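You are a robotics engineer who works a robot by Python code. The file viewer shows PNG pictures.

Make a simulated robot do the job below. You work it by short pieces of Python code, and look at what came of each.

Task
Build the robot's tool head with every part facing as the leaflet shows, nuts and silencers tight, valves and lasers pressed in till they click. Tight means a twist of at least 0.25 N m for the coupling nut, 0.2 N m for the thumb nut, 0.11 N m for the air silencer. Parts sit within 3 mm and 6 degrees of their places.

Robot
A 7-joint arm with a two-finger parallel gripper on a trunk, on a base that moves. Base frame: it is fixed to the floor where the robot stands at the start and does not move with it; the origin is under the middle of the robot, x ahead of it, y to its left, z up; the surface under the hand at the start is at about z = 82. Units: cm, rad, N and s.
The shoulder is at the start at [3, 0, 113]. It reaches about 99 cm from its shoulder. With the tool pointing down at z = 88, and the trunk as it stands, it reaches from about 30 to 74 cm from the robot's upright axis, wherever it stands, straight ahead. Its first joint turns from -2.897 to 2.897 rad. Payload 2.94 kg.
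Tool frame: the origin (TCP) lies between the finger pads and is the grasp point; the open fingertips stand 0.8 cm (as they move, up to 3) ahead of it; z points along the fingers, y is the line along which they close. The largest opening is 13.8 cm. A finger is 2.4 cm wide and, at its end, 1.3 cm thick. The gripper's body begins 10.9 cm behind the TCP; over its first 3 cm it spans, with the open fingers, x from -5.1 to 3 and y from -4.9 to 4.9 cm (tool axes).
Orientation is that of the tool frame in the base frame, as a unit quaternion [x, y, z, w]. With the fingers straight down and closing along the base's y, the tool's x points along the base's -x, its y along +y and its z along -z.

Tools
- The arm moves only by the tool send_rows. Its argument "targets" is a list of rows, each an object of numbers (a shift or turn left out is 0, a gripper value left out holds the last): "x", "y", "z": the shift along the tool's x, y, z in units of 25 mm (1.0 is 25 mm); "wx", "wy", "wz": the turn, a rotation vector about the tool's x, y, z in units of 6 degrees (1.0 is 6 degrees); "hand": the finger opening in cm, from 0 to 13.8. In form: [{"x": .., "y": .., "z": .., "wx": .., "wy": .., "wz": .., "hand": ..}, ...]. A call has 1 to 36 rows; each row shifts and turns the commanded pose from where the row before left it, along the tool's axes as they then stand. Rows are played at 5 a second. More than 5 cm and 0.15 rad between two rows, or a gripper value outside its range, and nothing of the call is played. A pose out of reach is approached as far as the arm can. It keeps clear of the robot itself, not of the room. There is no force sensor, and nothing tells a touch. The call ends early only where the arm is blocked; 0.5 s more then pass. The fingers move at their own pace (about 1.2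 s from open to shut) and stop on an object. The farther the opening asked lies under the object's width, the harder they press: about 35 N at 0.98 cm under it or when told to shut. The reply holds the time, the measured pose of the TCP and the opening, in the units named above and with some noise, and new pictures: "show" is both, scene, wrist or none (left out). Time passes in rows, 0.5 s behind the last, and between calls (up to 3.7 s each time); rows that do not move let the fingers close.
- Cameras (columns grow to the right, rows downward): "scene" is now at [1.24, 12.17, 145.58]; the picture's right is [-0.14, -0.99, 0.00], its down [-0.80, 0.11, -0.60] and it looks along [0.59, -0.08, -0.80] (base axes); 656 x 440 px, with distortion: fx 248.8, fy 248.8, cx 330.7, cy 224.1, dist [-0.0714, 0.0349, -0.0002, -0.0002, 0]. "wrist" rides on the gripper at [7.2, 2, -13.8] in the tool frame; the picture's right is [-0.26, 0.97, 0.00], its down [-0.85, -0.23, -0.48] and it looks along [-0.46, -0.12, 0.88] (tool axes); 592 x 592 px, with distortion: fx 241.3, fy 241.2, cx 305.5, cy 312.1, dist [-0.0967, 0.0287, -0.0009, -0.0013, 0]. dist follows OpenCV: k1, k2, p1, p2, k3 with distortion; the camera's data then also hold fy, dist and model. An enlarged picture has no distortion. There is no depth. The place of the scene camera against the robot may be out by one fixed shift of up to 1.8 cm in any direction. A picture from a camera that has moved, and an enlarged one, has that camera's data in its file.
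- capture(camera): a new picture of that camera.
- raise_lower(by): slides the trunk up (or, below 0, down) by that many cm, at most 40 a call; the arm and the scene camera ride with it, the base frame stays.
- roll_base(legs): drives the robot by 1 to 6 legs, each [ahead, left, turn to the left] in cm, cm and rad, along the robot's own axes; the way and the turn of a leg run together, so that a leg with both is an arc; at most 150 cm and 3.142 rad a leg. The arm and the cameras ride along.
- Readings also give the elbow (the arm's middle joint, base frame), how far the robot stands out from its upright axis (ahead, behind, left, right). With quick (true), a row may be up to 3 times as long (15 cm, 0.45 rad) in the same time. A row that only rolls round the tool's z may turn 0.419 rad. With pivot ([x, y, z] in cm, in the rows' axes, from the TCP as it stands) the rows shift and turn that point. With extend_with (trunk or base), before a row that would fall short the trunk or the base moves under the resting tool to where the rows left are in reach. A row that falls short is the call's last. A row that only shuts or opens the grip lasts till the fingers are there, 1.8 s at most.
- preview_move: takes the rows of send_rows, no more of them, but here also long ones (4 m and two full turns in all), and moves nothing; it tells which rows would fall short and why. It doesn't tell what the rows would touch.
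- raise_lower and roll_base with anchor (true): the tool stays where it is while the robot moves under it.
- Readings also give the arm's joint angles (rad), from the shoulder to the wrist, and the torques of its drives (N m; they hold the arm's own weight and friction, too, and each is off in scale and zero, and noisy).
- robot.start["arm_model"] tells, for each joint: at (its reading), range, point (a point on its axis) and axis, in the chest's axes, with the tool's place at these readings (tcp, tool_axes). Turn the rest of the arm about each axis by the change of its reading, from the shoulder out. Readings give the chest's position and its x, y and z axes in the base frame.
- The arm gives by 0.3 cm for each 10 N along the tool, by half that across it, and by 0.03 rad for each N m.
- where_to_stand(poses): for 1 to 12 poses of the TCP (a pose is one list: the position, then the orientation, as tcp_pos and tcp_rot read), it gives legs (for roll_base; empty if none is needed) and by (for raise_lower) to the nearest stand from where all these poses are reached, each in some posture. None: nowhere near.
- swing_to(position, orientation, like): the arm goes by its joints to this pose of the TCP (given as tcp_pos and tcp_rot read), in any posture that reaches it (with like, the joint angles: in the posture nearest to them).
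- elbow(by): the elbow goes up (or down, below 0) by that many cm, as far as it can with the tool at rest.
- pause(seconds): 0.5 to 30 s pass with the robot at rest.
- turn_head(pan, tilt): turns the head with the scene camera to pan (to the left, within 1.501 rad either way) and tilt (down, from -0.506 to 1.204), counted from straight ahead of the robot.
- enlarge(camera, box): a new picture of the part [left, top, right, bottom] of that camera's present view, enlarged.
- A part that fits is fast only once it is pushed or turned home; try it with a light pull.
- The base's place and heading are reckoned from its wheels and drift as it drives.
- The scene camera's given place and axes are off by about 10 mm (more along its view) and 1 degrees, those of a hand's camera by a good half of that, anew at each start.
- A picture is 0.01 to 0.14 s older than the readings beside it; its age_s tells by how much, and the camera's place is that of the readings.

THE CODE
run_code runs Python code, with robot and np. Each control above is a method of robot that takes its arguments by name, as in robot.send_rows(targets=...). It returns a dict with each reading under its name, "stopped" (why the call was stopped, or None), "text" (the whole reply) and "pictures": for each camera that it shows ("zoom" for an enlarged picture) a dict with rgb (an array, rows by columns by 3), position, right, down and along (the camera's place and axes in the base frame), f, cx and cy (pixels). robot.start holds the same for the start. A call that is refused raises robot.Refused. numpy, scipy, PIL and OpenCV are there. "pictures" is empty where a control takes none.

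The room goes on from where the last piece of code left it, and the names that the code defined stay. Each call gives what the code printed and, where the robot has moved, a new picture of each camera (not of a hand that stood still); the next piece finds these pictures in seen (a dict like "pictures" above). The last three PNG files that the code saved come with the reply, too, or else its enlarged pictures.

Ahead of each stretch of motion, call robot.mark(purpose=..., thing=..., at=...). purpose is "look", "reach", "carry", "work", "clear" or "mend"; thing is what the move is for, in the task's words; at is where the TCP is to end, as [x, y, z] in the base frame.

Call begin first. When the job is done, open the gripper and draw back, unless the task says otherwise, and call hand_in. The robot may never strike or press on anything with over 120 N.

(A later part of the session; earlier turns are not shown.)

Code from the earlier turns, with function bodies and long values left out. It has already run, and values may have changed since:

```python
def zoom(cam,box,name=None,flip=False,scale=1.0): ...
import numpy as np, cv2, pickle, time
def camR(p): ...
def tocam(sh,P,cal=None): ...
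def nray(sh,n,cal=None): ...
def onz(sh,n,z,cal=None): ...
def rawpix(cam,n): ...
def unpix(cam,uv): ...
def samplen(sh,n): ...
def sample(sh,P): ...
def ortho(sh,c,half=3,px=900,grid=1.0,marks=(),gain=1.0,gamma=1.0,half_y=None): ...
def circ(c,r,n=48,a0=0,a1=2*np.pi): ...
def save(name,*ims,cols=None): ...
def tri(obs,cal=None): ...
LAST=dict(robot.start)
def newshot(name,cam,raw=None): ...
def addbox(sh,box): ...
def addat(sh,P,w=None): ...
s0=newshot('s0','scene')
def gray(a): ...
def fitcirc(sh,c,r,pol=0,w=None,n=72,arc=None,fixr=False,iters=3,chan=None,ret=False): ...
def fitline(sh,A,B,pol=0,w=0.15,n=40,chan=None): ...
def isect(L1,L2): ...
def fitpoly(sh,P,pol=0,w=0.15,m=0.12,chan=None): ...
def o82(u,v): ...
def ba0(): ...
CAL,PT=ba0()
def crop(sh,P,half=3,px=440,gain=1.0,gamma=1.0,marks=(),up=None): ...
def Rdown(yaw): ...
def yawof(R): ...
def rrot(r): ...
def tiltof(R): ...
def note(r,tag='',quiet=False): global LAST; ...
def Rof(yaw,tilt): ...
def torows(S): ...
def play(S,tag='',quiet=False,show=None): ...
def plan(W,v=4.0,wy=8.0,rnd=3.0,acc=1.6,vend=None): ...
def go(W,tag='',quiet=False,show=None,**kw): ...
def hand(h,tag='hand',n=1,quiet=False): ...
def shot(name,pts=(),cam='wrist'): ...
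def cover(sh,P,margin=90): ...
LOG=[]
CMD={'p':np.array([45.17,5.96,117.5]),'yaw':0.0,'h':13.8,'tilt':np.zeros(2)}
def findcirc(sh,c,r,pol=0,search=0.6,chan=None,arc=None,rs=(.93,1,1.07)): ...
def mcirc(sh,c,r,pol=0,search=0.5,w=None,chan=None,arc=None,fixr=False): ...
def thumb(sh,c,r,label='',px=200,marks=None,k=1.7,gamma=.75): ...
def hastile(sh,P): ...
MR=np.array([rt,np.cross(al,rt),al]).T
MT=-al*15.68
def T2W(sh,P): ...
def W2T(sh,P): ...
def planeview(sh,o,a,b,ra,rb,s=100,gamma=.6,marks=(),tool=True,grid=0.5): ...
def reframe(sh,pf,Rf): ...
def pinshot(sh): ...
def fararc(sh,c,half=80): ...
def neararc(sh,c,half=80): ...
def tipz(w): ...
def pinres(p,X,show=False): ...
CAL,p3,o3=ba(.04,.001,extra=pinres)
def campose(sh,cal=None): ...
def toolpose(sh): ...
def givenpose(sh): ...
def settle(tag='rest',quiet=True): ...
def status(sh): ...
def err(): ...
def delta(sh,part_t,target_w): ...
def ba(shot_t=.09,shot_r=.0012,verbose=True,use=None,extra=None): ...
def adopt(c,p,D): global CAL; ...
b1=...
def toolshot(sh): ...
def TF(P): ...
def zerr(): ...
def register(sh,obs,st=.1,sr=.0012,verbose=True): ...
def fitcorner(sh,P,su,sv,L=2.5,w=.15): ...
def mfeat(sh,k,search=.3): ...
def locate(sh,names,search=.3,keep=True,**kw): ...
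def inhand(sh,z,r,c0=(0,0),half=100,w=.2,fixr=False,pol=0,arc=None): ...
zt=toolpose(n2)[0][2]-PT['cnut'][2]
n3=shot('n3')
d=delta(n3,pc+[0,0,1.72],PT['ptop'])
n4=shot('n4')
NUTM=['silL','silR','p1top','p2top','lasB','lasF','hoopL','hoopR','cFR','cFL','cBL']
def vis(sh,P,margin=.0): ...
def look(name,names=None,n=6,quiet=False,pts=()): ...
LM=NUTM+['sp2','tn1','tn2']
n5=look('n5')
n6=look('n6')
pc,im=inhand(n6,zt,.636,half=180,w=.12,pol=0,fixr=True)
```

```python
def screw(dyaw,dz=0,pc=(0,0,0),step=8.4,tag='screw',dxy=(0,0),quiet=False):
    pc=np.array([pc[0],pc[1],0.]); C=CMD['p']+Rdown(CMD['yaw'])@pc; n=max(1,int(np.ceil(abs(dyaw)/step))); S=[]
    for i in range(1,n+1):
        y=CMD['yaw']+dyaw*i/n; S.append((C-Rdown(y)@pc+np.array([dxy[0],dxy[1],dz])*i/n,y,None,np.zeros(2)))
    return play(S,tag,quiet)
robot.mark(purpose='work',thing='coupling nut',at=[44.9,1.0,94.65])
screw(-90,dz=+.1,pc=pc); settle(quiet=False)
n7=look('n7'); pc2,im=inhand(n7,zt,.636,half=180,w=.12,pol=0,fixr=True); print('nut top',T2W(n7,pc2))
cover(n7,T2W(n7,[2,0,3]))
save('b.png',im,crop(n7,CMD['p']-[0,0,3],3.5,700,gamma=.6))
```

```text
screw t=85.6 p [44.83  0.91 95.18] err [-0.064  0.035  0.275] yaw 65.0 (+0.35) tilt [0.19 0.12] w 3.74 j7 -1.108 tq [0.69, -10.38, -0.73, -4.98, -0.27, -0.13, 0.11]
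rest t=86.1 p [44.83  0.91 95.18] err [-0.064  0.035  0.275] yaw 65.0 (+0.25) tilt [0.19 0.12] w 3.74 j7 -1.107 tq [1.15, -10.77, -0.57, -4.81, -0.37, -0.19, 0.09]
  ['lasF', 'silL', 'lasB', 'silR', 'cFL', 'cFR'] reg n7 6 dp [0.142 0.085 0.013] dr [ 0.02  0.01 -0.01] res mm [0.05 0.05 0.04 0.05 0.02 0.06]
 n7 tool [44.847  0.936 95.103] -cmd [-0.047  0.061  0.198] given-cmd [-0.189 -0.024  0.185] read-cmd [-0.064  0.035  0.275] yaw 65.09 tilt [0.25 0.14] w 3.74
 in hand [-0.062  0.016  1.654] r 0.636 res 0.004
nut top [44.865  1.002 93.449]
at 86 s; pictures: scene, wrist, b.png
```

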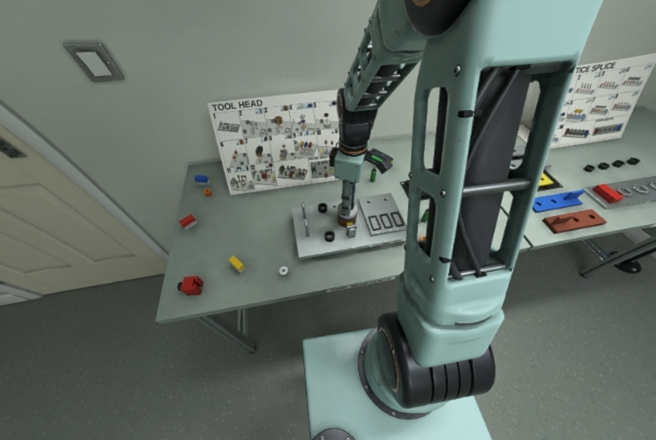

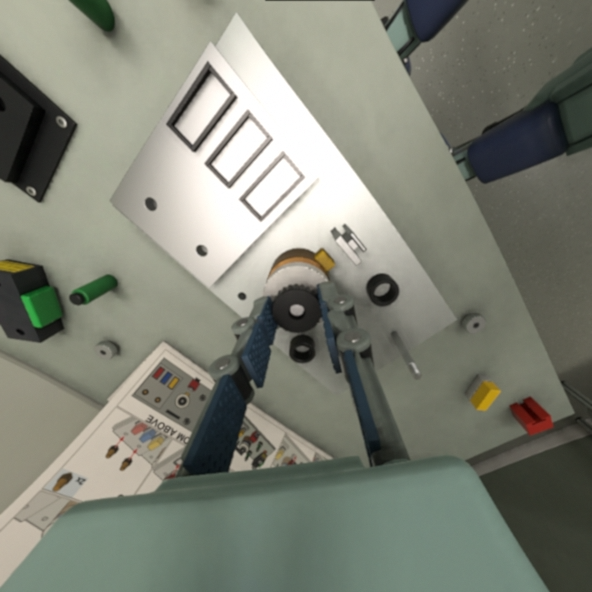

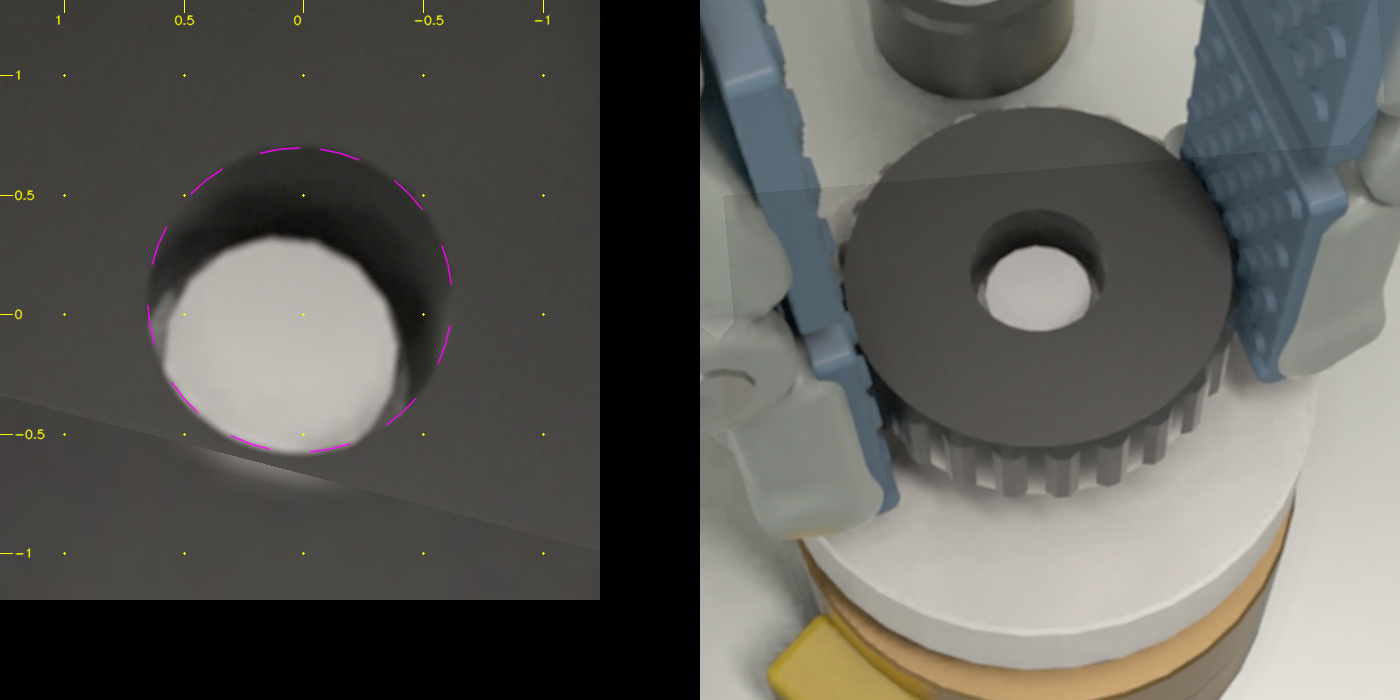

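```python
print([l for l in LAST['text'].split('\n') if 'allow' in l])
def rollplan(dyaw,vmax=22,acc=9):
    n=1
    while True:
        v=np.minimum(vmax,acc*np.minimum(np.arange(1,n+1),np.arange(n,0,-1)))
        if v.sum()>=abs(dyaw): break
        n+=1
    return np.cumsum(v)/v.sum()
def spin(dyaw,dz=0,dxy=(0,0),pc=None,tag='spin',vmax=22,h=None,quiet=False,pure=False):
    f=rollplan(dyaw,vmax); pc=np.array([pc[0],pc[1],0.]) if pc is not None else np.zeros(3); C=CMD['p']+Rdown(CMD['yaw'])@pc; S=[]
    for i,t in enumerate(f):
        y=CMD['yaw']+dyaw*t; S.append((CMD['p'] if pure else C-Rdown(y)@pc+np.array([dxy[0],dxy[1],dz])*t,y,h if i==0 else None,np.zeros(2)))
    return play(S,tag,quiet)
try:
    spin(-235,dz=-.05,pc=pc)
except robot.Refused as e:
    print('refused',e); spin(-235,pure=True)
settle(quiet=False); print([l for l in LAST['text'].split('\n') if 'allow' in l])
n8=look('n8'); pc2,im=inhand(n8,zt,.636,half=180,w=.12,pol=0,fixr=True); print('nut top',T2W(n8,pc2))
cover(n8,T2W(n8,[2,0,3]))
save('b.png',im,crop(n8,CMD['p']-[0,0,3],3.5,700,gamma=.6))
```

```text
[]
spin t=89.1 p [44.93  0.87 94.95] err [-0.028 -0.092  0.095] yaw -170.0 (+0.21) tilt [0.23 0.02] w 3.74 j7 2.532 tq [0.95, -9.52, -3.61, -4.58, -0.33, -0.21, 0.11]
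rest t=89.6 p [44.93  0.87 94.95] err [-0.028 -0.092  0.095] yaw -170.0 (+0.21) tilt [0.23 0.02] w 3.74 j7 2.532 tq [1.35, -10.13, -3.37, -4.4, -0.35, -0.29, 0.08]
[]
  ['hoopR', 'silL', 'lasB', 'hoopL', 'p1top', 'silR'] reg n8 6 dp [-0.062  0.083  0.037] dr [0.02 0.06 0.01] res mm [0.03 0.01 0.06 0.05 0.04 0.05]
 n8 tool [44.925  1.031 94.979] -cmd [-0.033  0.068  0.125] given-cmd [ 0.029 -0.015  0.088] read-cmd [-0.028 -0.092  0.095] yaw -169.85 tilt [0.29 0.15] w 3.74
 in hand [-0.056  0.015  1.654] r 0.636 res 0.002
nut top [44.881  1.01  93.326]
at 90 s; pictures: scene, wrist, b.png
```

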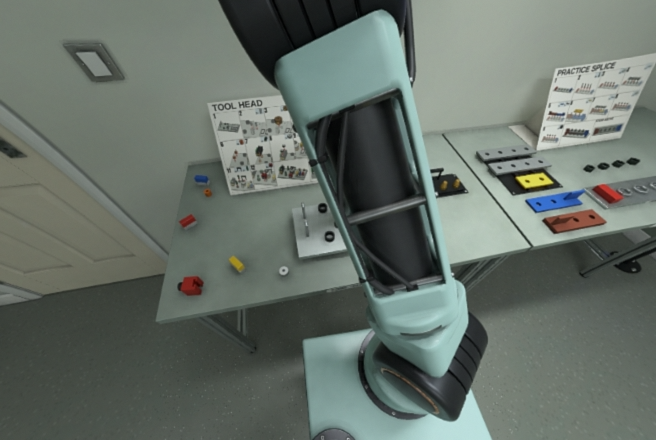

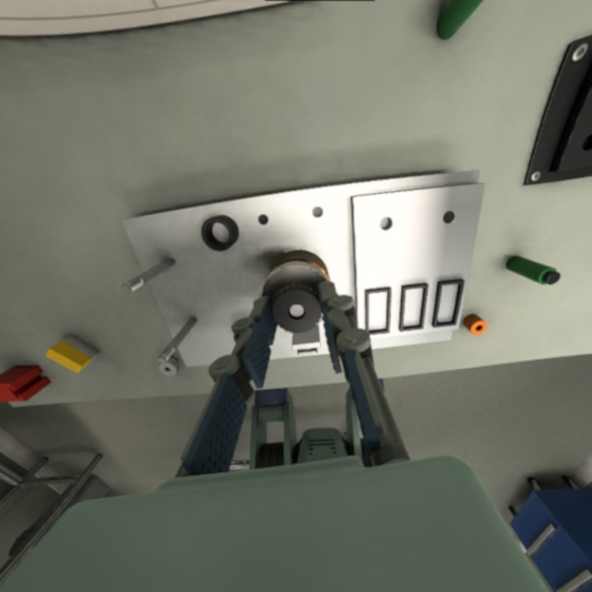

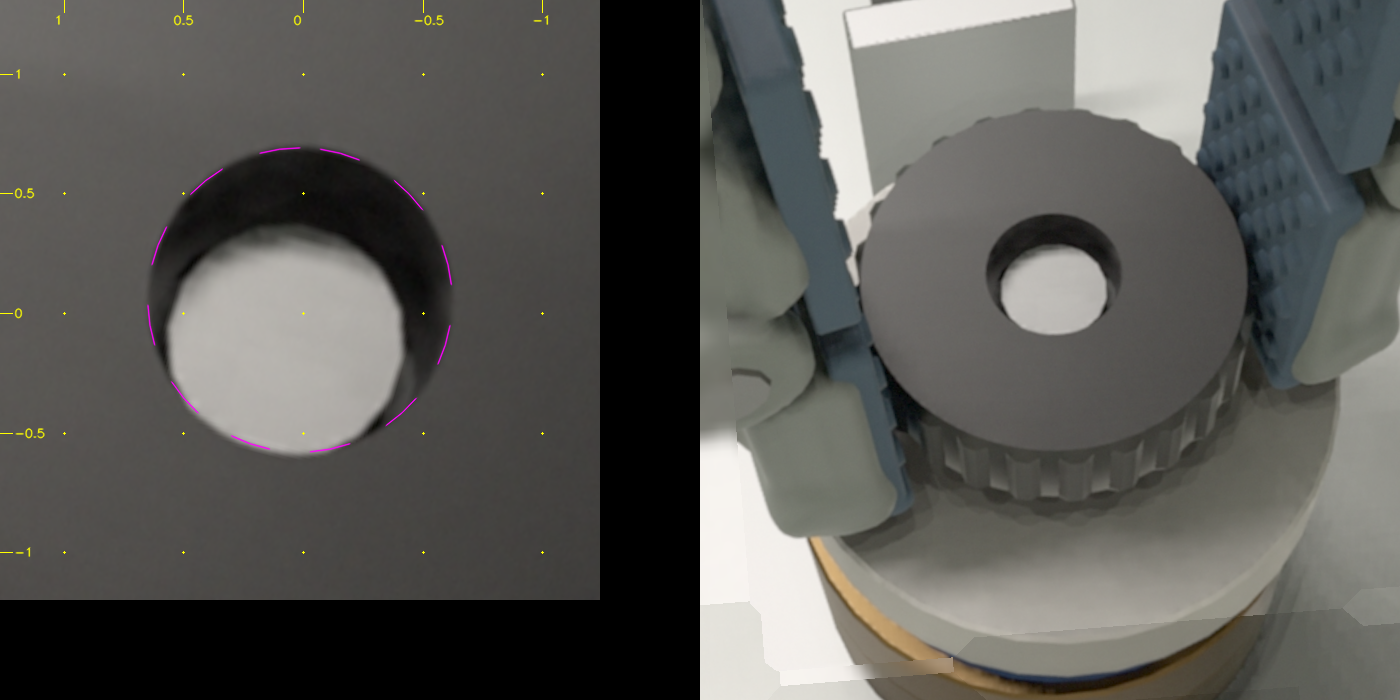

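```python
def allow():
    for d_ in LOG[::-1]:
        for l in d_['text'].split('\n'):
            if 'allow' in l: return l
hand(4.9,'loosen',quiet=True)
spin(340,dxy=np.array([44.91,.94])-CMD['p'][:2],dz=.03,tag='back',vmax=23.5); print(allow())
hand(2.6,'grip')
spin(-345,dz=-.17,tag='screw'); print(allow()); settle(quiet=False)
n9=look('n9')
def nutpose(sh,axis,r=.636,z0=1.6):
    """height of the held nut's top from where its bore is seen on the known axis"""
    pc,im=inhand(sh,z0,r,half=180,w=.15,pol=0,fixr=False); p,dv=nray(sh,tocam(sh,T2W(sh,pc)))
    t=((np.array(axis)[:2]-p[:2])@dv[:2])/(dv[:2]@dv[:2]); X=p+dv*t; print(' nut top',X,'in tool',W2T(sh,X)); return X,im
X,im=nutpose(n9,PT['ptop'])
cover(n9,T2W(n9,[2,0,3]))
save('b.png',im,crop(n9,CMD['p']-[0,0,3],3.5,700,gamma=.6))
```

```text
back t=94.1 p [44.89  1.   94.83] err [-0.02   0.06  -0.055] yaw 170.0 (+0.24) tilt [ 0.23 -0.02] w 4.94 j7 -2.749 tq [0.42, -11.69, 1.89, -5.85, 0.07, 0.18, 0.09]
joints allow a turn about the tool's z of: [6.283, -1.047]
grip t=94.8 p [44.91  1.06 94.82] err [ 0.     0.12  -0.065] yaw 170.0 (+0.24) tilt [ 0.11 -0.01] w 3.6 j7 -2.749 tq [1.15, -12.27, 1.14, -5.37, -0.22, 0.25, 0.06]
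screw t=98.8 p [44.8   1.14 94.63] err [-0.11   0.2   -0.085] yaw -175.0 (+0.04) tilt [0.22 0.12] w 3.5 j7 2.595 tq [0.05, -11.06, -2.87, -5.75, 0.32, 0.03, 0.08]
joints allow a turn about the tool's z of: [0.873, -6.283]
rest t=99.3 p [44.8   1.14 94.63] err [-0.11   0.2   -0.085] yaw -175.0 (+0.04) tilt [0.22 0.12] w 3.5 j7 2.595 tq [0.13, -11.46, -2.64, -5.76, 0.08, 0.15, 0.04]
  ['hoopR', 'silL', 'lasB', 'hoopL', 'p1top', 'silR'] reg n9 6 dp [-0.05   0.163  0.052] dr [ 0.07  0.02 -0.01] res mm [0.03 0.04 0.05 0.05 0.04 0.06]
 n9 tool [44.897  1.03  94.69 ] -cmd [-0.013  0.09  -0.024] given-cmd [ 0.037 -0.073 -0.076] read-cmd [-0.11   0.2   -0.085] yaw -175.07 tilt [0.2  0.15] w 3.5
 in hand [0.031 0.034 1.6  ] r 0.497 res 0.002
 nut top [44.881  1.017 92.983] in tool [-0.024  0.015  1.708]
at 99 s; pictures: scene, wrist, b.png
```

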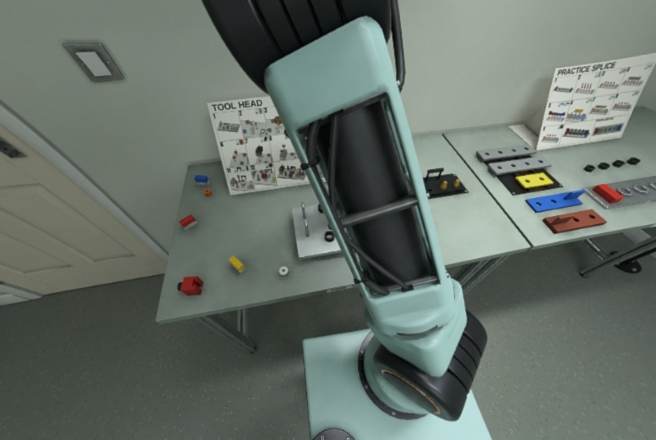

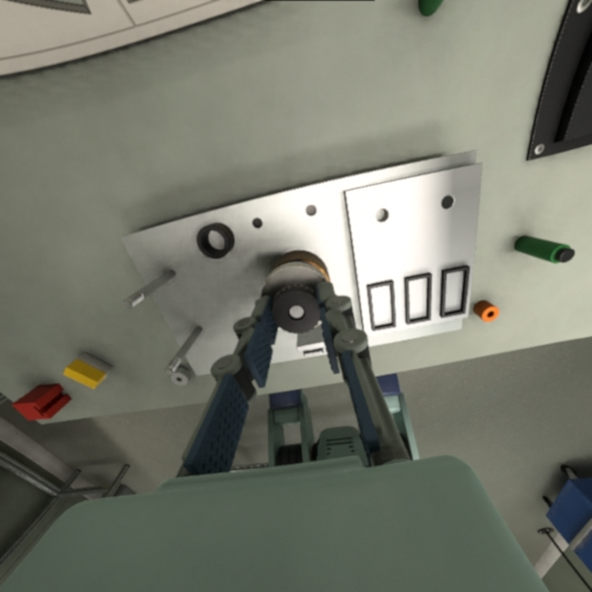

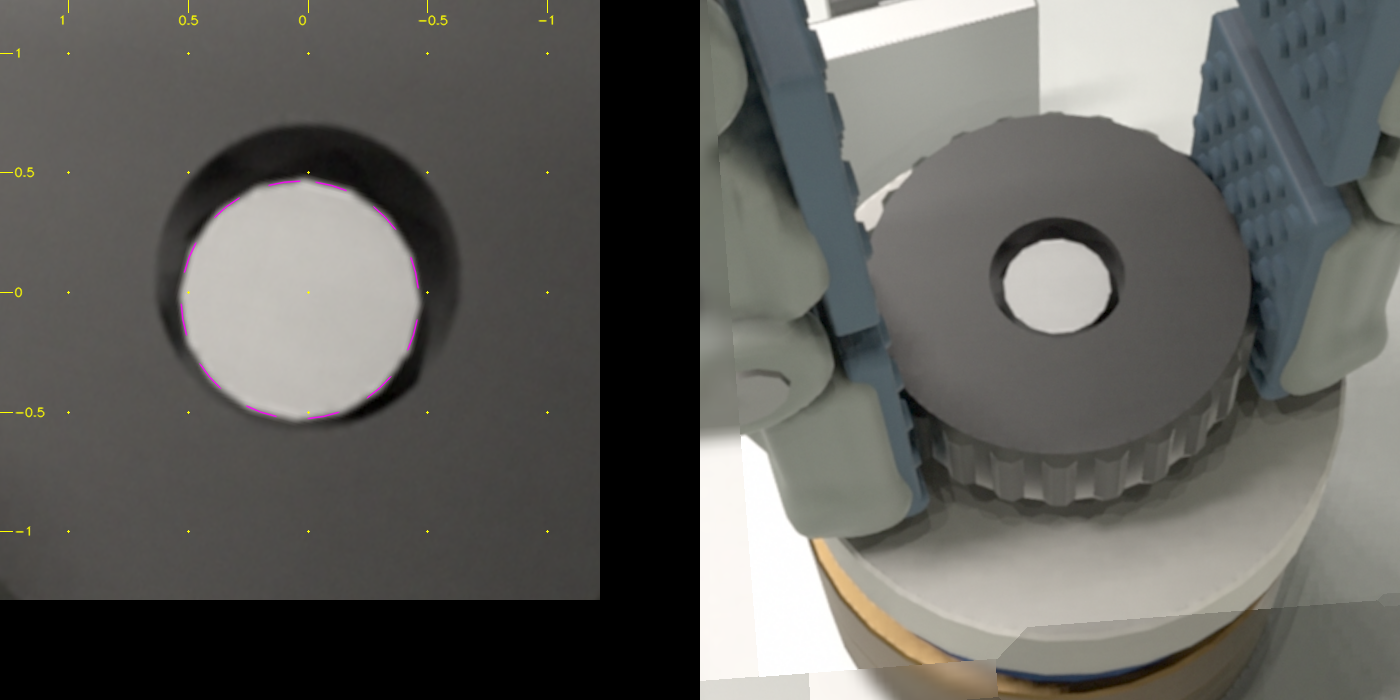

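```python
hand(4.9,'loosen',quiet=True)
spin(350,dz=.03,tag='back',vmax=23.5)
hand(2.6,'grip')
spin(-270,dz=-.13,tag='screw')
def tq7(): return LAST['joint torques'][6]
def tighten(goal,ylim,step=15,pitch=.175,pc=None):
    while CMD['yaw']-step>=ylim-1e-6:
        t=tq7()-.05
        if t>goal: return True
        s=step if t<.1 else min(step,6)
        spin(-s,dz=-pitch*s/360,pc=pc,tag='tighten')
    return tq7()-.05>goal
ok=tighten(.38,-195,step=20); print(ok,allow())
```

```text
back t=103.6 p [44.87  0.94 94.69] err [-0.04   0.    -0.055] yaw 175.0 (+0.07) tilt [-0.01 -0.23] w 4.87 j7 -2.826 tq [0.39, -11.9, 2.12, -5.22, 0.09, 0.1, 0.03]
grip t=104.3 p [44.96  1.07 94.7 ] err [ 0.05   0.13  -0.045] yaw 175.0 (+0.07) tilt [-0.   -0.11] w 3.69 j7 -2.827 tq [0.84, -12.22, 0.84, -5.69, -0.39, 0.3, 0.14]
screw t=107.5 p [44.86  1.09 94.54] err [-0.05   0.15  -0.075] yaw -95.0 (-0.27) tilt [0.33 0.15] w 3.69 j7 1.401 tq [-0.08, -11.91, -1.99, -5.58, 0.01, -0.23, 0.11]
tighten t=108.4 p [44.88  1.08 94.53] err [-0.03   0.14  -0.075] yaw -115.0 (-0.16) tilt [0.19 0.12] w 3.69 j7 1.709 tq [-0.14, -11.45, -2.04, -5.54, 0.07, -0.02, 0.12]
tighten t=109.3 p [44.89  1.08 94.52] err [-0.02   0.14  -0.075] yaw -135.0 (-0.08) tilt [0.21 0.09] w 3.69 j7 2.009 tq [0.86, -10.86, -3.16, -5.11, -0.29, -0.13, 0.09]
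tighten t=110.1 p [44.91  1.06 94.51] err [ 0.     0.12  -0.076] yaw -155.0 (+0.18) tilt [0. 0.] w 3.69 j7 2.295 tq [-0.04, -11.06, -2.59, -5.08, 0.11, -0.04, 0.1]
tighten t=111.1 p [44.91  1.05 94.5 ] err [ 0.     0.11  -0.076] yaw -175.0 (-0.19) tilt [ 0.12 -0.11] w 3.69 j7 2.594 tq [0.01, -10.72, -3.44, -5.19, 0.09, 0.02, 0.14]
tighten t=112.0 p [44.81  1.06 94.54] err [-0.1    0.12  -0.026] yaw -195.0 (-0.17) tilt [-0.11  0.02] w 3.69 j7 2.864 tq [-0.15, -10.73, -3.69, -5.03, 0.07, -0.22, 0.09]
False joints allow a turn about the tool's z of: [0.524, -6.283]
at 112 s; pictures: scene, wrist
```

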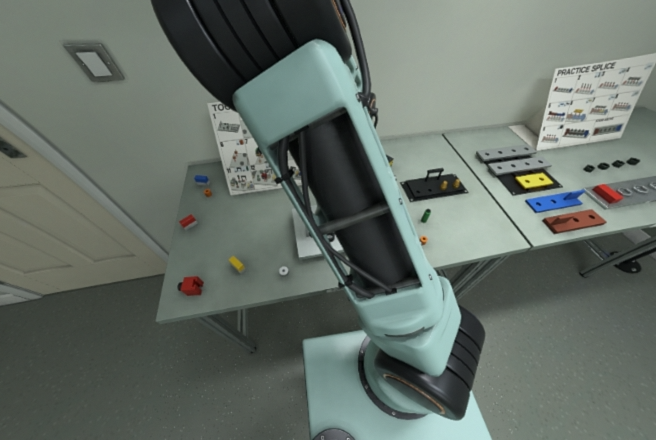

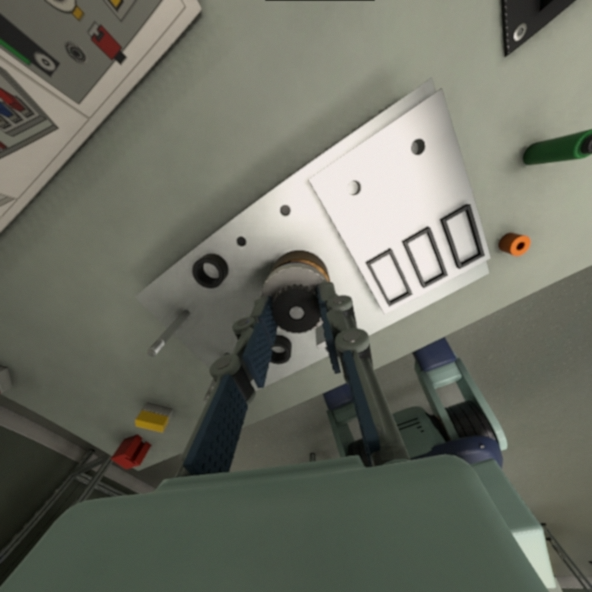

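```python
n10=look('n10')
def onaxis(sh,n,axis):
    p,dv=nray(sh,n); t=((np.array(axis)[:2]-p[:2])@dv[:2])/(dv[:2]@dv[:2]); return p+dv*t
P0=np.array([*PT['ptop'][:2],93.0]); cover(n10,P0); cover(n10,T2W(n10,[2.5,0,3]))
c,rr,res=fitcirc(n10,P0,.636,0,w=.06,fixr=True); print(c,res,onaxis(n10,tocam(n10,c),PT['ptop']))
c2,rr,res=fitcirc(n10,[*PT['ptop'][:2],91.27],2.88,0,w=.1,arc=neararc(n10,P0,50),fixr=True); print(c2,res)
save('b.png',ortho(n10,P0,half=1.1,px=600,grid=.5,gamma=.6,marks=[circ(c,.636)[i:i+2] for i in range(0,46,4)]),crop(n10,CMD['p']-[0,0,3],3.5,700,gamma=.6))
```

```text
['silL', 'hoopR', 'hoopL', 'lasB', 'p2top', 'silR', 'cBL'] reg n10 7 dp [-0.107  0.22   0.038] dr [ 0.05 -0.05 -0.01] res mm [0.03 0.04 0.04 0.06 0.04 0.05 0.08]
 n10 tool [44.929  1.016 94.556] -cmd [ 0.019  0.076 -0.01 ] given-cmd [ 0.126 -0.144 -0.048] read-cmd [-0.1    0.12  -0.026] yaw 164.76 tilt [0.   0.01] w 3.69
[44.888  1.007 93.   ] 0.0023171143411665654 [44.881  1.012 92.985]
[44.937  1.056 91.27 ] 0.002540000600832572
at 112 s; pictures: b.png
```

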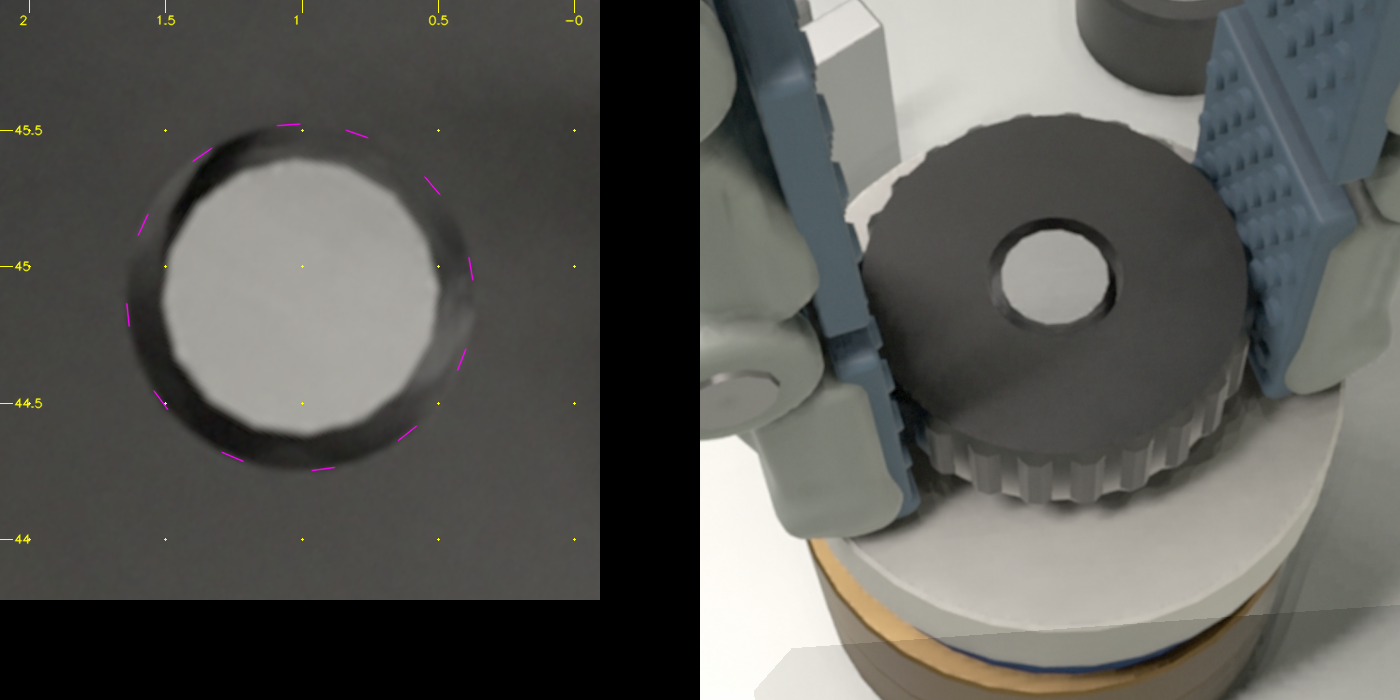

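```python
hand(4.9,'loosen',quiet=True)
spin(215,dxy=(-.02,0),dz=0,tag='back',vmax=23.5)
hand(2.6,'grip')
ok=tighten(.38,-150,step=15); print(ok)
```

```text
back t=115.2 p [44.86  1.14 94.54] err [-0.03   0.2   -0.026] yaw 20.0 (+0.28) tilt [0. 0.] w 4.93 j7 -0.394 tq [0.41, -11.97, -0.09, -5.85, 0.16, 0.0, 0.06]
grip t=116.0 p [44.87  1.14 94.52] err [-0.02   0.2   -0.046] yaw 20.0 (+0.15) tilt [0. 0.] w 3.75 j7 -0.393 tq [0.08, -12.51, -0.05, -5.68, -0.08, 0.15, 0.15]
tighten t=116.8 p [44.87  1.13 94.51] err [-0.02   0.19  -0.049] yaw 5.0 (-0.07) tilt [-0.    0.11] w 3.75 j7 -0.154 tq [0.9, -12.06, -1.5, -5.38, -0.38, 0.22, 0.08]
tighten t=117.6 p [44.87  1.11 94.51] err [-0.02   0.17  -0.041] yaw -10.0 (-0.10) tilt [-0.01 -0.11] w 3.75 j7 0.065 tq [1.07, -12.15, -1.8, -5.12, -0.31, 0.06, 0.13]
tighten t=118.4 p [44.86  1.1  94.5 ] err [-0.03   0.16  -0.044] yaw -25.0 (+0.04) tilt [0. 0.] w 3.75 j7 0.302 tq [0.49, -12.28, -1.28, -5.4, 0.05, -0.04, 0.22]
tighten t=118.9 p [44.86  1.09 94.5 ] err [-0.03   0.15  -0.041] yaw -31.0 (+0.51) tilt [0. 0.] w 3.75 j7 0.391 tq [-0.11, -12.1, -0.97, -5.78, 0.35, 0.26, 0.35]
tighten t=119.4 p [44.86  1.09 94.5 ] err [-0.03   0.15  -0.038] yaw -37.0 (+0.64) tilt [ 0.07 -0.14] w 3.75 j7 0.482 tq [0.16, -11.48, -1.26, -5.65, 0.48, 0.39, 0.5]
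True
at 119 s; pictures: scene, wrist
```

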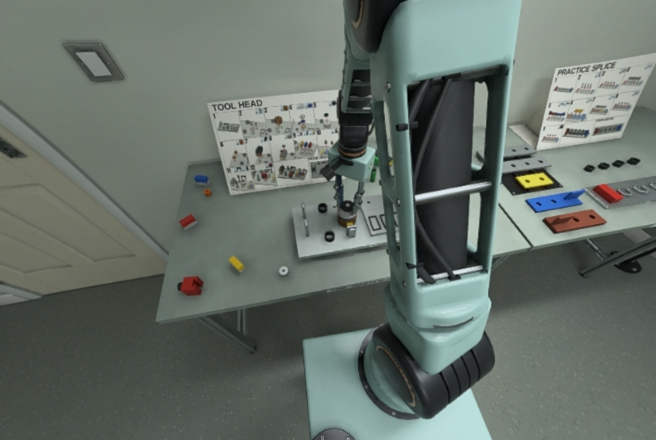

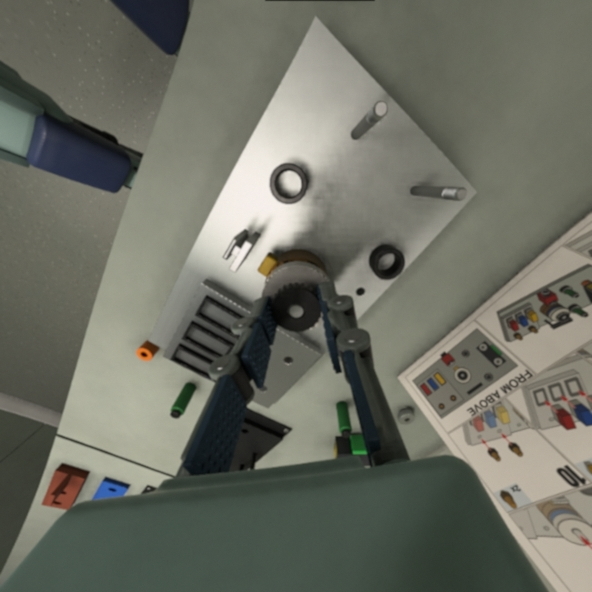

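```python
settle(quiet=False)
n11=look('n11'); P0=np.array([*PT['ptop'][:2],92.95]); cover(n11,P0)
c,rr,res=fitcirc(n11,P0,.636,0,w=.06,fixr=True); print('nut top',onaxis(n11,tocam(n11,c),PT['ptop']))
robot.mark(purpose='clear',thing='coupling nut',at=[44.9,.9,98])
hand(4.9,'open')
robot.mark(purpose='reach',thing='first orange spacer',at=[35.8,-21.28,85.3])
go([dict(z=96.8,v=2.5,r=1),dict(p=[44,-1.5,98.3],r=2),dict(p=[36.5,-19.5,95],h=3.6,r=3),dict(p=[35.8,-21.33,91],r=1.5),dict(p=[35.8,-21.33,87.0],v=2)],'over spacer',v=4.3); settle()
s1=look('s1',pts=[PT['sp2']]); print(W2T(s1,PT['sp2']))
c,rr,res=fitcirc(s1,PT['sp2']+[0,0,.05],1.1,0,w=.15,arc=fararc(s1,PT['sp2'],100)); print(c,rr,res,W2T(s1,c))
save('b.png',ortho(s1,c,half=2,px=600,marks=[circ(c,rr)],grid=.5),crop(s1,c,3,600))
```

```text
rest t=119.9 p [44.86  1.09 94.5 ] err [-0.03   0.15  -0.038] yaw -37.0 (+0.53) tilt [0. 0.] w 3.75 j7 0.485 tq [0.17, -12.23, -1.06, -5.5, 0.3, 0.38, 0.46]
  ['p1top', 'p2top', 'lasF', 'lasB', 'hoopL', 'silL', 'cBL'] reg n11 7 dp [-0.065  0.123 -0.018] dr [ 0.04 -0.01  0.08] res mm [0.01 0.02 0.07 0.05 0.01 0.02 0.1 ]
 n11 tool [44.908  0.968 94.563] -cmd [0.018 0.028 0.024] given-cmd [ 0.082 -0.095  0.042] read-cmd [-0.03   0.15  -0.038] yaw -36.66 tilt [ 0.08 -0.05] w 3.75
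nut top [44.872  1.004 92.923]
open t=120.5 p [44.76  1.05 94.51] err [-0.13   0.11  -0.028] yaw -37.0 (-0.09) tilt [ 0.11 -0.04] w 4.92 j7 0.494 tq [-0.09, -12.5, -0.85, -5.45, 0.17, 0.1, 0.1]
over spacer t=123.2 p [ 35.86 -21.39  86.99] err [ 0.06 -0.06 -0.01] yaw -37.0 (+0.02) tilt [ 0.11 -0.04] w 3.62 j7 -0.265 tq [0.4, -12.91, -0.97, -3.69, 0.15, 0.02, 0.04]
  ['cFR', 'sp2', 'silR'] reg s1 3 dp [-0.11   0.091 -0.066] dr [ 0.01  0.03 -0.06] res mm [0.11 0.1  0.  ]
 s1 tool [ 35.889 -21.375  87.032] -cmd [ 0.089 -0.045  0.032] given-cmd [ 0.199 -0.135  0.097] read-cmd [ 0.06 -0.05  0.  ] yaw -37.12 tilt [ 0.08 -0.02] w 3.62
[0.133 0.018 3.235]
[ 35.794 -21.258  83.847] 1.0933042163079023 0.0011295255266517978 [0.151 0.034 3.185]
at 124 s; pictures: scene, wrist, b.png
```

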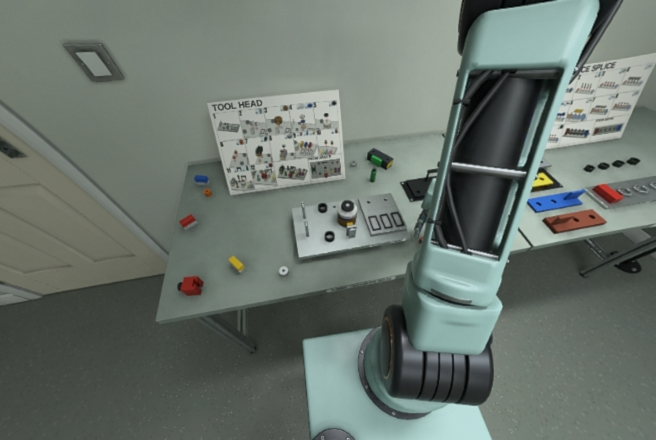

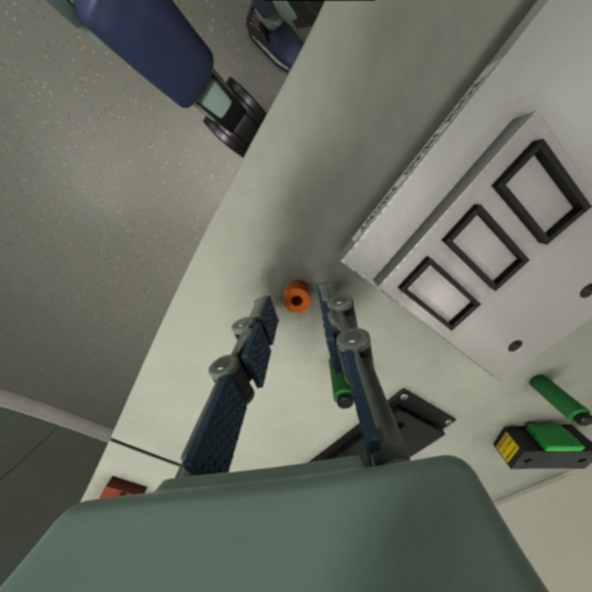

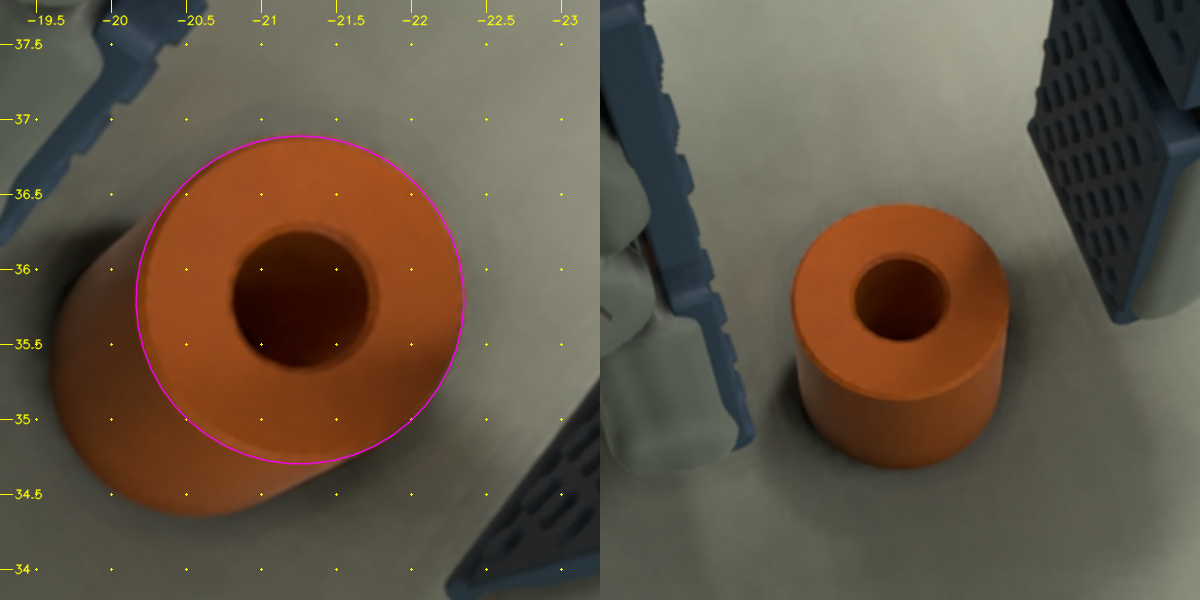

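```python
d=delta(s1,[0,0,3.2],PT['sp2']); LM.remove('sp2')
go(dict(p=[CMD['p'][0]+d[0],CMD['p'][1]+d[1],85.27],v=1.2),'at spacer')
hand(1.2,'grip')
s2=look('s2'); zt=toolpose(s2)[0][2]-83.8
pc,im=inhand(s2,zt,1.093,half=60,fixr=True,w=.15)
robot.mark(purpose='carry',thing='first orange spacer',at=[40.85,13.32,89.25])
Y=-30; tgt=PT['p1top']-Rdown(Y)@(pc+[0,0,1.95])+[0,-.05,.45]; print(tgt)
go([dict(z=90,v=2,r=1.5),dict(p=[36.5,-14,97.5]),dict(p=[39.5,10.5,99],yaw=Y,r=2.5),dict(p=tgt+[0,0,1.5],r=.7),dict(p=tgt,v=1.2)],'over stud',v=4.3); settle()
s3=look('s3')
pc,im=inhand(s3,zt,1.093,half=60,fixr=True,w=.15); d=delta(s3,pc+[0,0,1.95],PT['p1top']); print(d)
save('a.png',*s3['ims']); save('b.png',im,crop(s3,CMD['p']-[0,0,3],3,600,gamma=.7,marks=[T2W(s3,circ(pc+[0,0,1.9],1.1,a0=-1.5,a1=1.5))]))
```

```text
at spacer t=124.4 p [ 35.73 -21.25  85.28] err [ 0.025 -0.014  0.01 ] yaw -37.0 (+0.02) tilt [0. 0.] w 3.62 j7 -0.29 tq [0.4, -13.2, -0.71, -3.71, 0.14, 0.11, 0.02]
grip t=125.2 p [ 35.73 -21.25  85.28] err [ 0.025 -0.014  0.01 ] yaw -37.0 (+0.02) tilt [ 0.11 -0.04] w 2.23 j7 -0.29 tq [0.07, -12.95, -0.95, -3.77, 0.09, 0.12, 0.06]
  ['cFR', 'silR'] reg s2 2 dp [-0.008  0.047 -0.034] dr [-0.01  0.01 -0.  ] res mm [0.01 0.01]
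 s2 tool [ 35.823 -21.265  85.234] -cmd [ 0.118 -0.029 -0.036] given-cmd [ 0.126 -0.077 -0.002] read-cmd [ 0.025 -0.014  0.01 ] yaw -37.06 tilt [0.1  0.06] w 2.23
 in hand [0.01  0.022 1.434] r 1.093 res 0.003
[40.848 13.247 96.905]
over stud t=128.6 p [40.87 13.37 96.85] err [ 0.022  0.123 -0.055] yaw -30.0 (-0.27) tilt [-0.22  0.06] w 2.23 j7 0.778 tq [0.33, -11.01, 0.37, -6.11, 0.2, 0.01, 0.02]
  ['cFL', 'cBL', 'tn1', 'cFR'] reg s3 4 dp [ 0.008  0.049 -0.109] dr [-0.    0.02 -0.  ] res mm [0.05 0.2  0.05 0.05]
 s3 tool [40.837 13.397 96.96 ] -cmd [-0.011  0.15   0.055] given-cmd [-0.019  0.101  0.164] read-cmd [ 0.062  0.133 -0.055] yaw -30.14 tilt [-0.18  0.01] w 2.23
 in hand [0.008 0.027 1.434] r 1.093 res 0.001
[ 0.017 -0.104 -0.505]
at 129 s; pictures: scene, wrist, a.png, b.png
```

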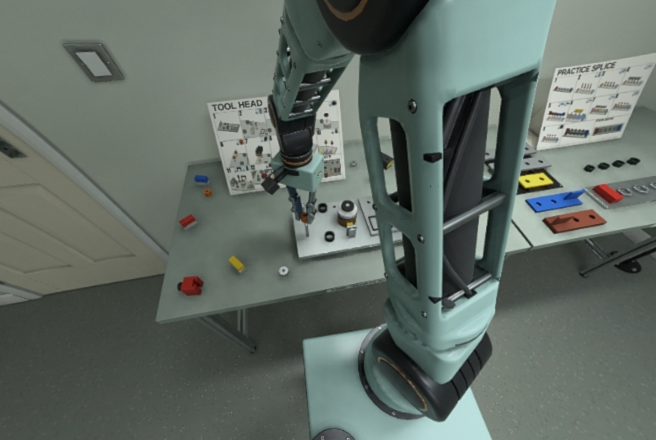

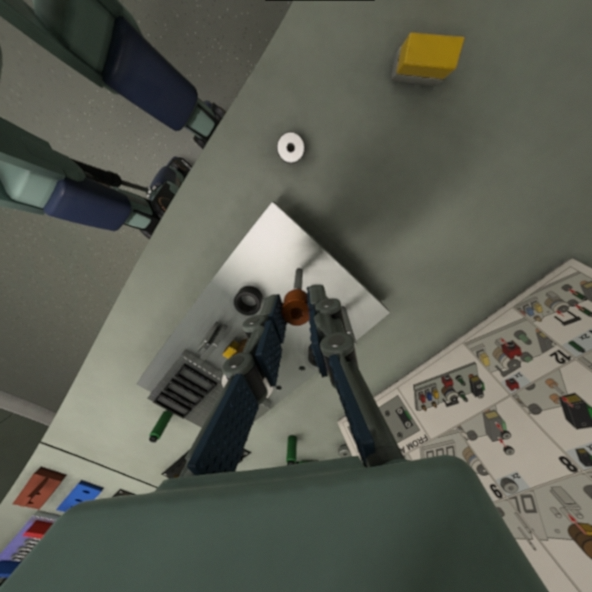

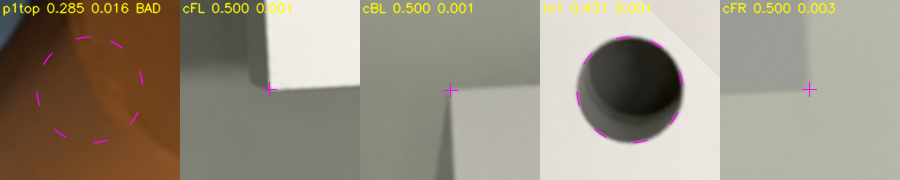

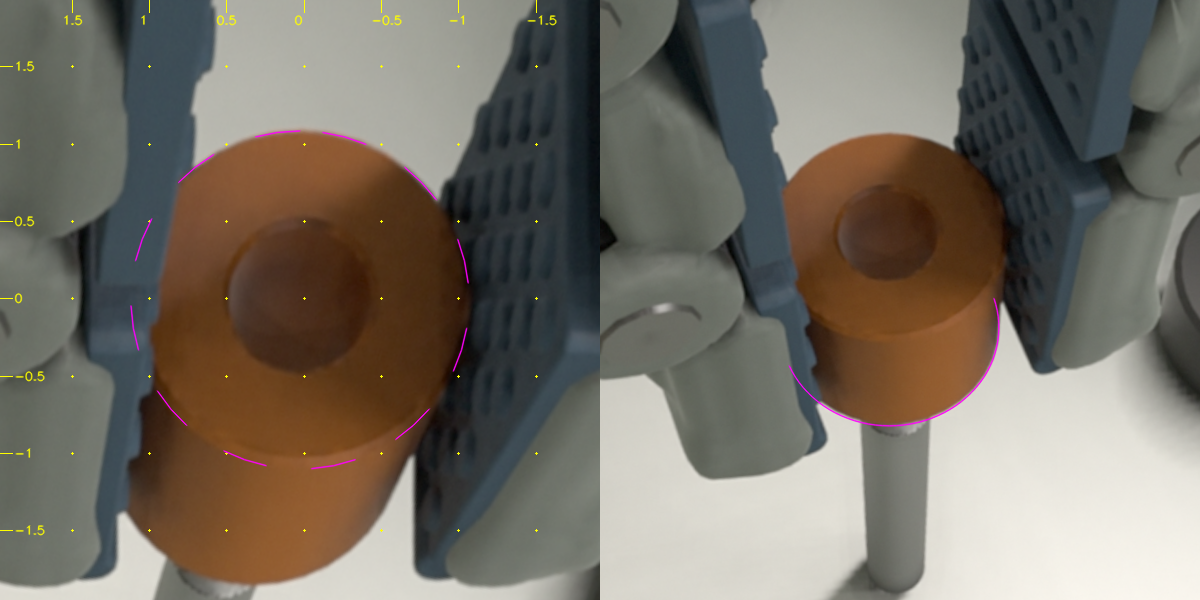

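```python
def slide(d,zin,zend,v=2.0,lim=.25,dyaw=0):
    """correct by d, enter by zin below the target's top, then go down to zend (true z)"""
    z0=CMD['p'][2]; gap=-d[2]
    go([dict(p=CMD['p']+[d[0],d[1],-gap*.55],yaw=CMD['yaw']+dyaw,v=.5,r=.08),dict(z=z0-gap-zin,v=.55)],'enter'); e=zerr(); print(e)
    if e[2]>lim: print('BLOCKED?'); return False
    W=[dict(z=zend,v=.6)]
    if CMD['p'][2]-zend>1.2: W=[dict(z=zend+.6,v=v)]+W
    go(W,'seat'); print(zerr()); return True
slide(d,.6,89.24)
s4=look('s4'); pc,im=inhand(s4,zt,1.093,half=60,fixr=True,w=.15); print(T2W(s4,pc))
save('b.png',im,crop(s4,CMD['p']-[0,0,2],4,600,gamma=.7))
B=[[67.5,45.5,85.3],[75,-19,87],[74.1,-7.6,85.3],[31.9,21.15,85.3],[47.6,13.7,97],[40.85,13.3,95],[55,50,86],[56.2,-41.2,86]]
```

```text
enter t=130.1 p [41.02 13.29 95.72] err [ 0.156  0.147 -0.08 ] yaw -30.0 (-0.27) tilt [-0.19  0.17] w 2.23 j7 0.763 tq [0.66, -10.64, -0.94, -4.98, -0.44, 0.18, 0.04]
[ 0.018  0.087 -0.023]
seat t=131.5 p [40.82 13.35 89.24] err [-0.044  0.207  0.   ] yaw -30.0 (-0.13) tilt [-0.33  0.09] w 2.23 j7 0.717 tq [0.95, -12.41, -1.51, -3.08, -0.42, 0.44, 0.1]
[-0.088  0.148  0.037]
  ['p1top', 'cFL', 'tn1', 'cBL', 'cFR'] reg s4 5 dp [0.155 0.015 0.041] dr [0.02 0.06 0.02] res mm [0.08 0.11 0.03 0.2  0.05]
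 s4 tool [40.889 13.247 89.355] -cmd [0.024 0.103 0.115] given-cmd [-0.131  0.088  0.075] read-cmd [-0.044  0.207  0.   ] yaw -30.08 tilt [-0.26  0.15] w 2.23
 in hand [0.001 0.019 1.434] r 1.093 res 0.007
[40.891 13.268 87.921]
at 132 s; pictures: scene, wrist, b.png
```

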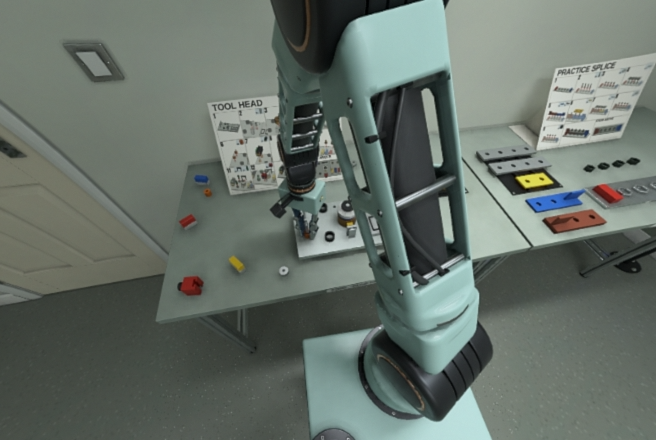

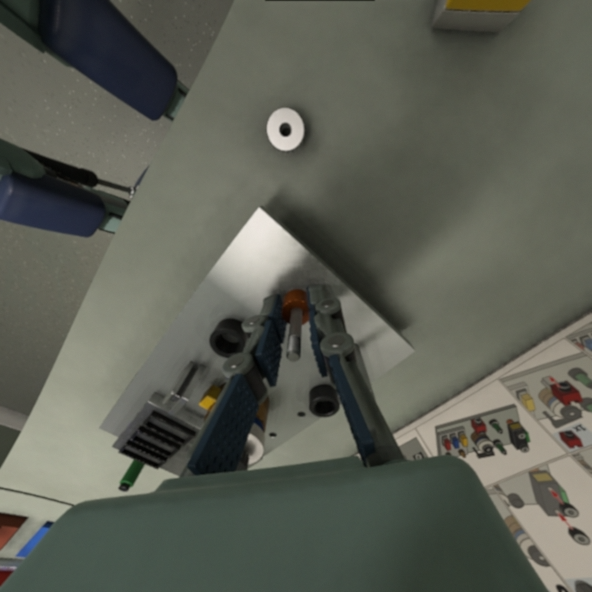

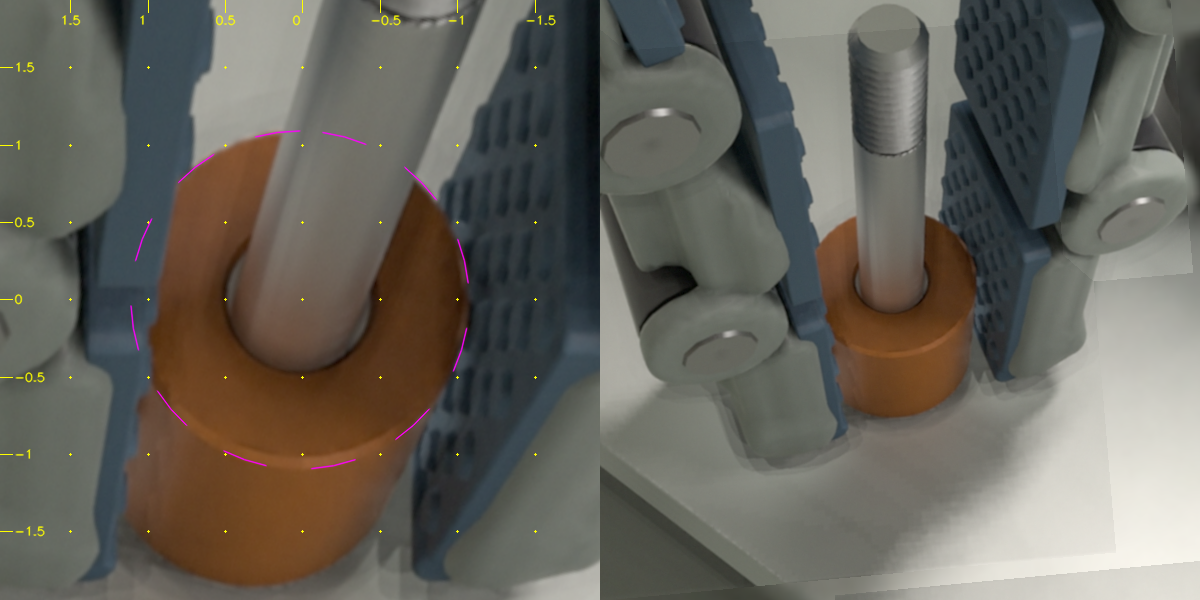

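```python
sc=shot('sc2',cam='scene'); z=addbox(sc,[150,270,330,391]); save('a.png',cv2.resize((255*(z['rgb']/255)**.6).astype(np.uint8),None,fx=2,fy=2))
save('b.png',ortho(sc,[45,20,2],half=40,half_y=60,px=1200,grid=10,gamma=.6))
save('c.png',ortho(b1,[70,47,83.85],half=6,px=800,gamma=.7),ortho(s0,[70,47,83.85],half=6,px=800,gamma=.7))
```

```text
at 132 s; pictures: a.png, b.png, c.png
```

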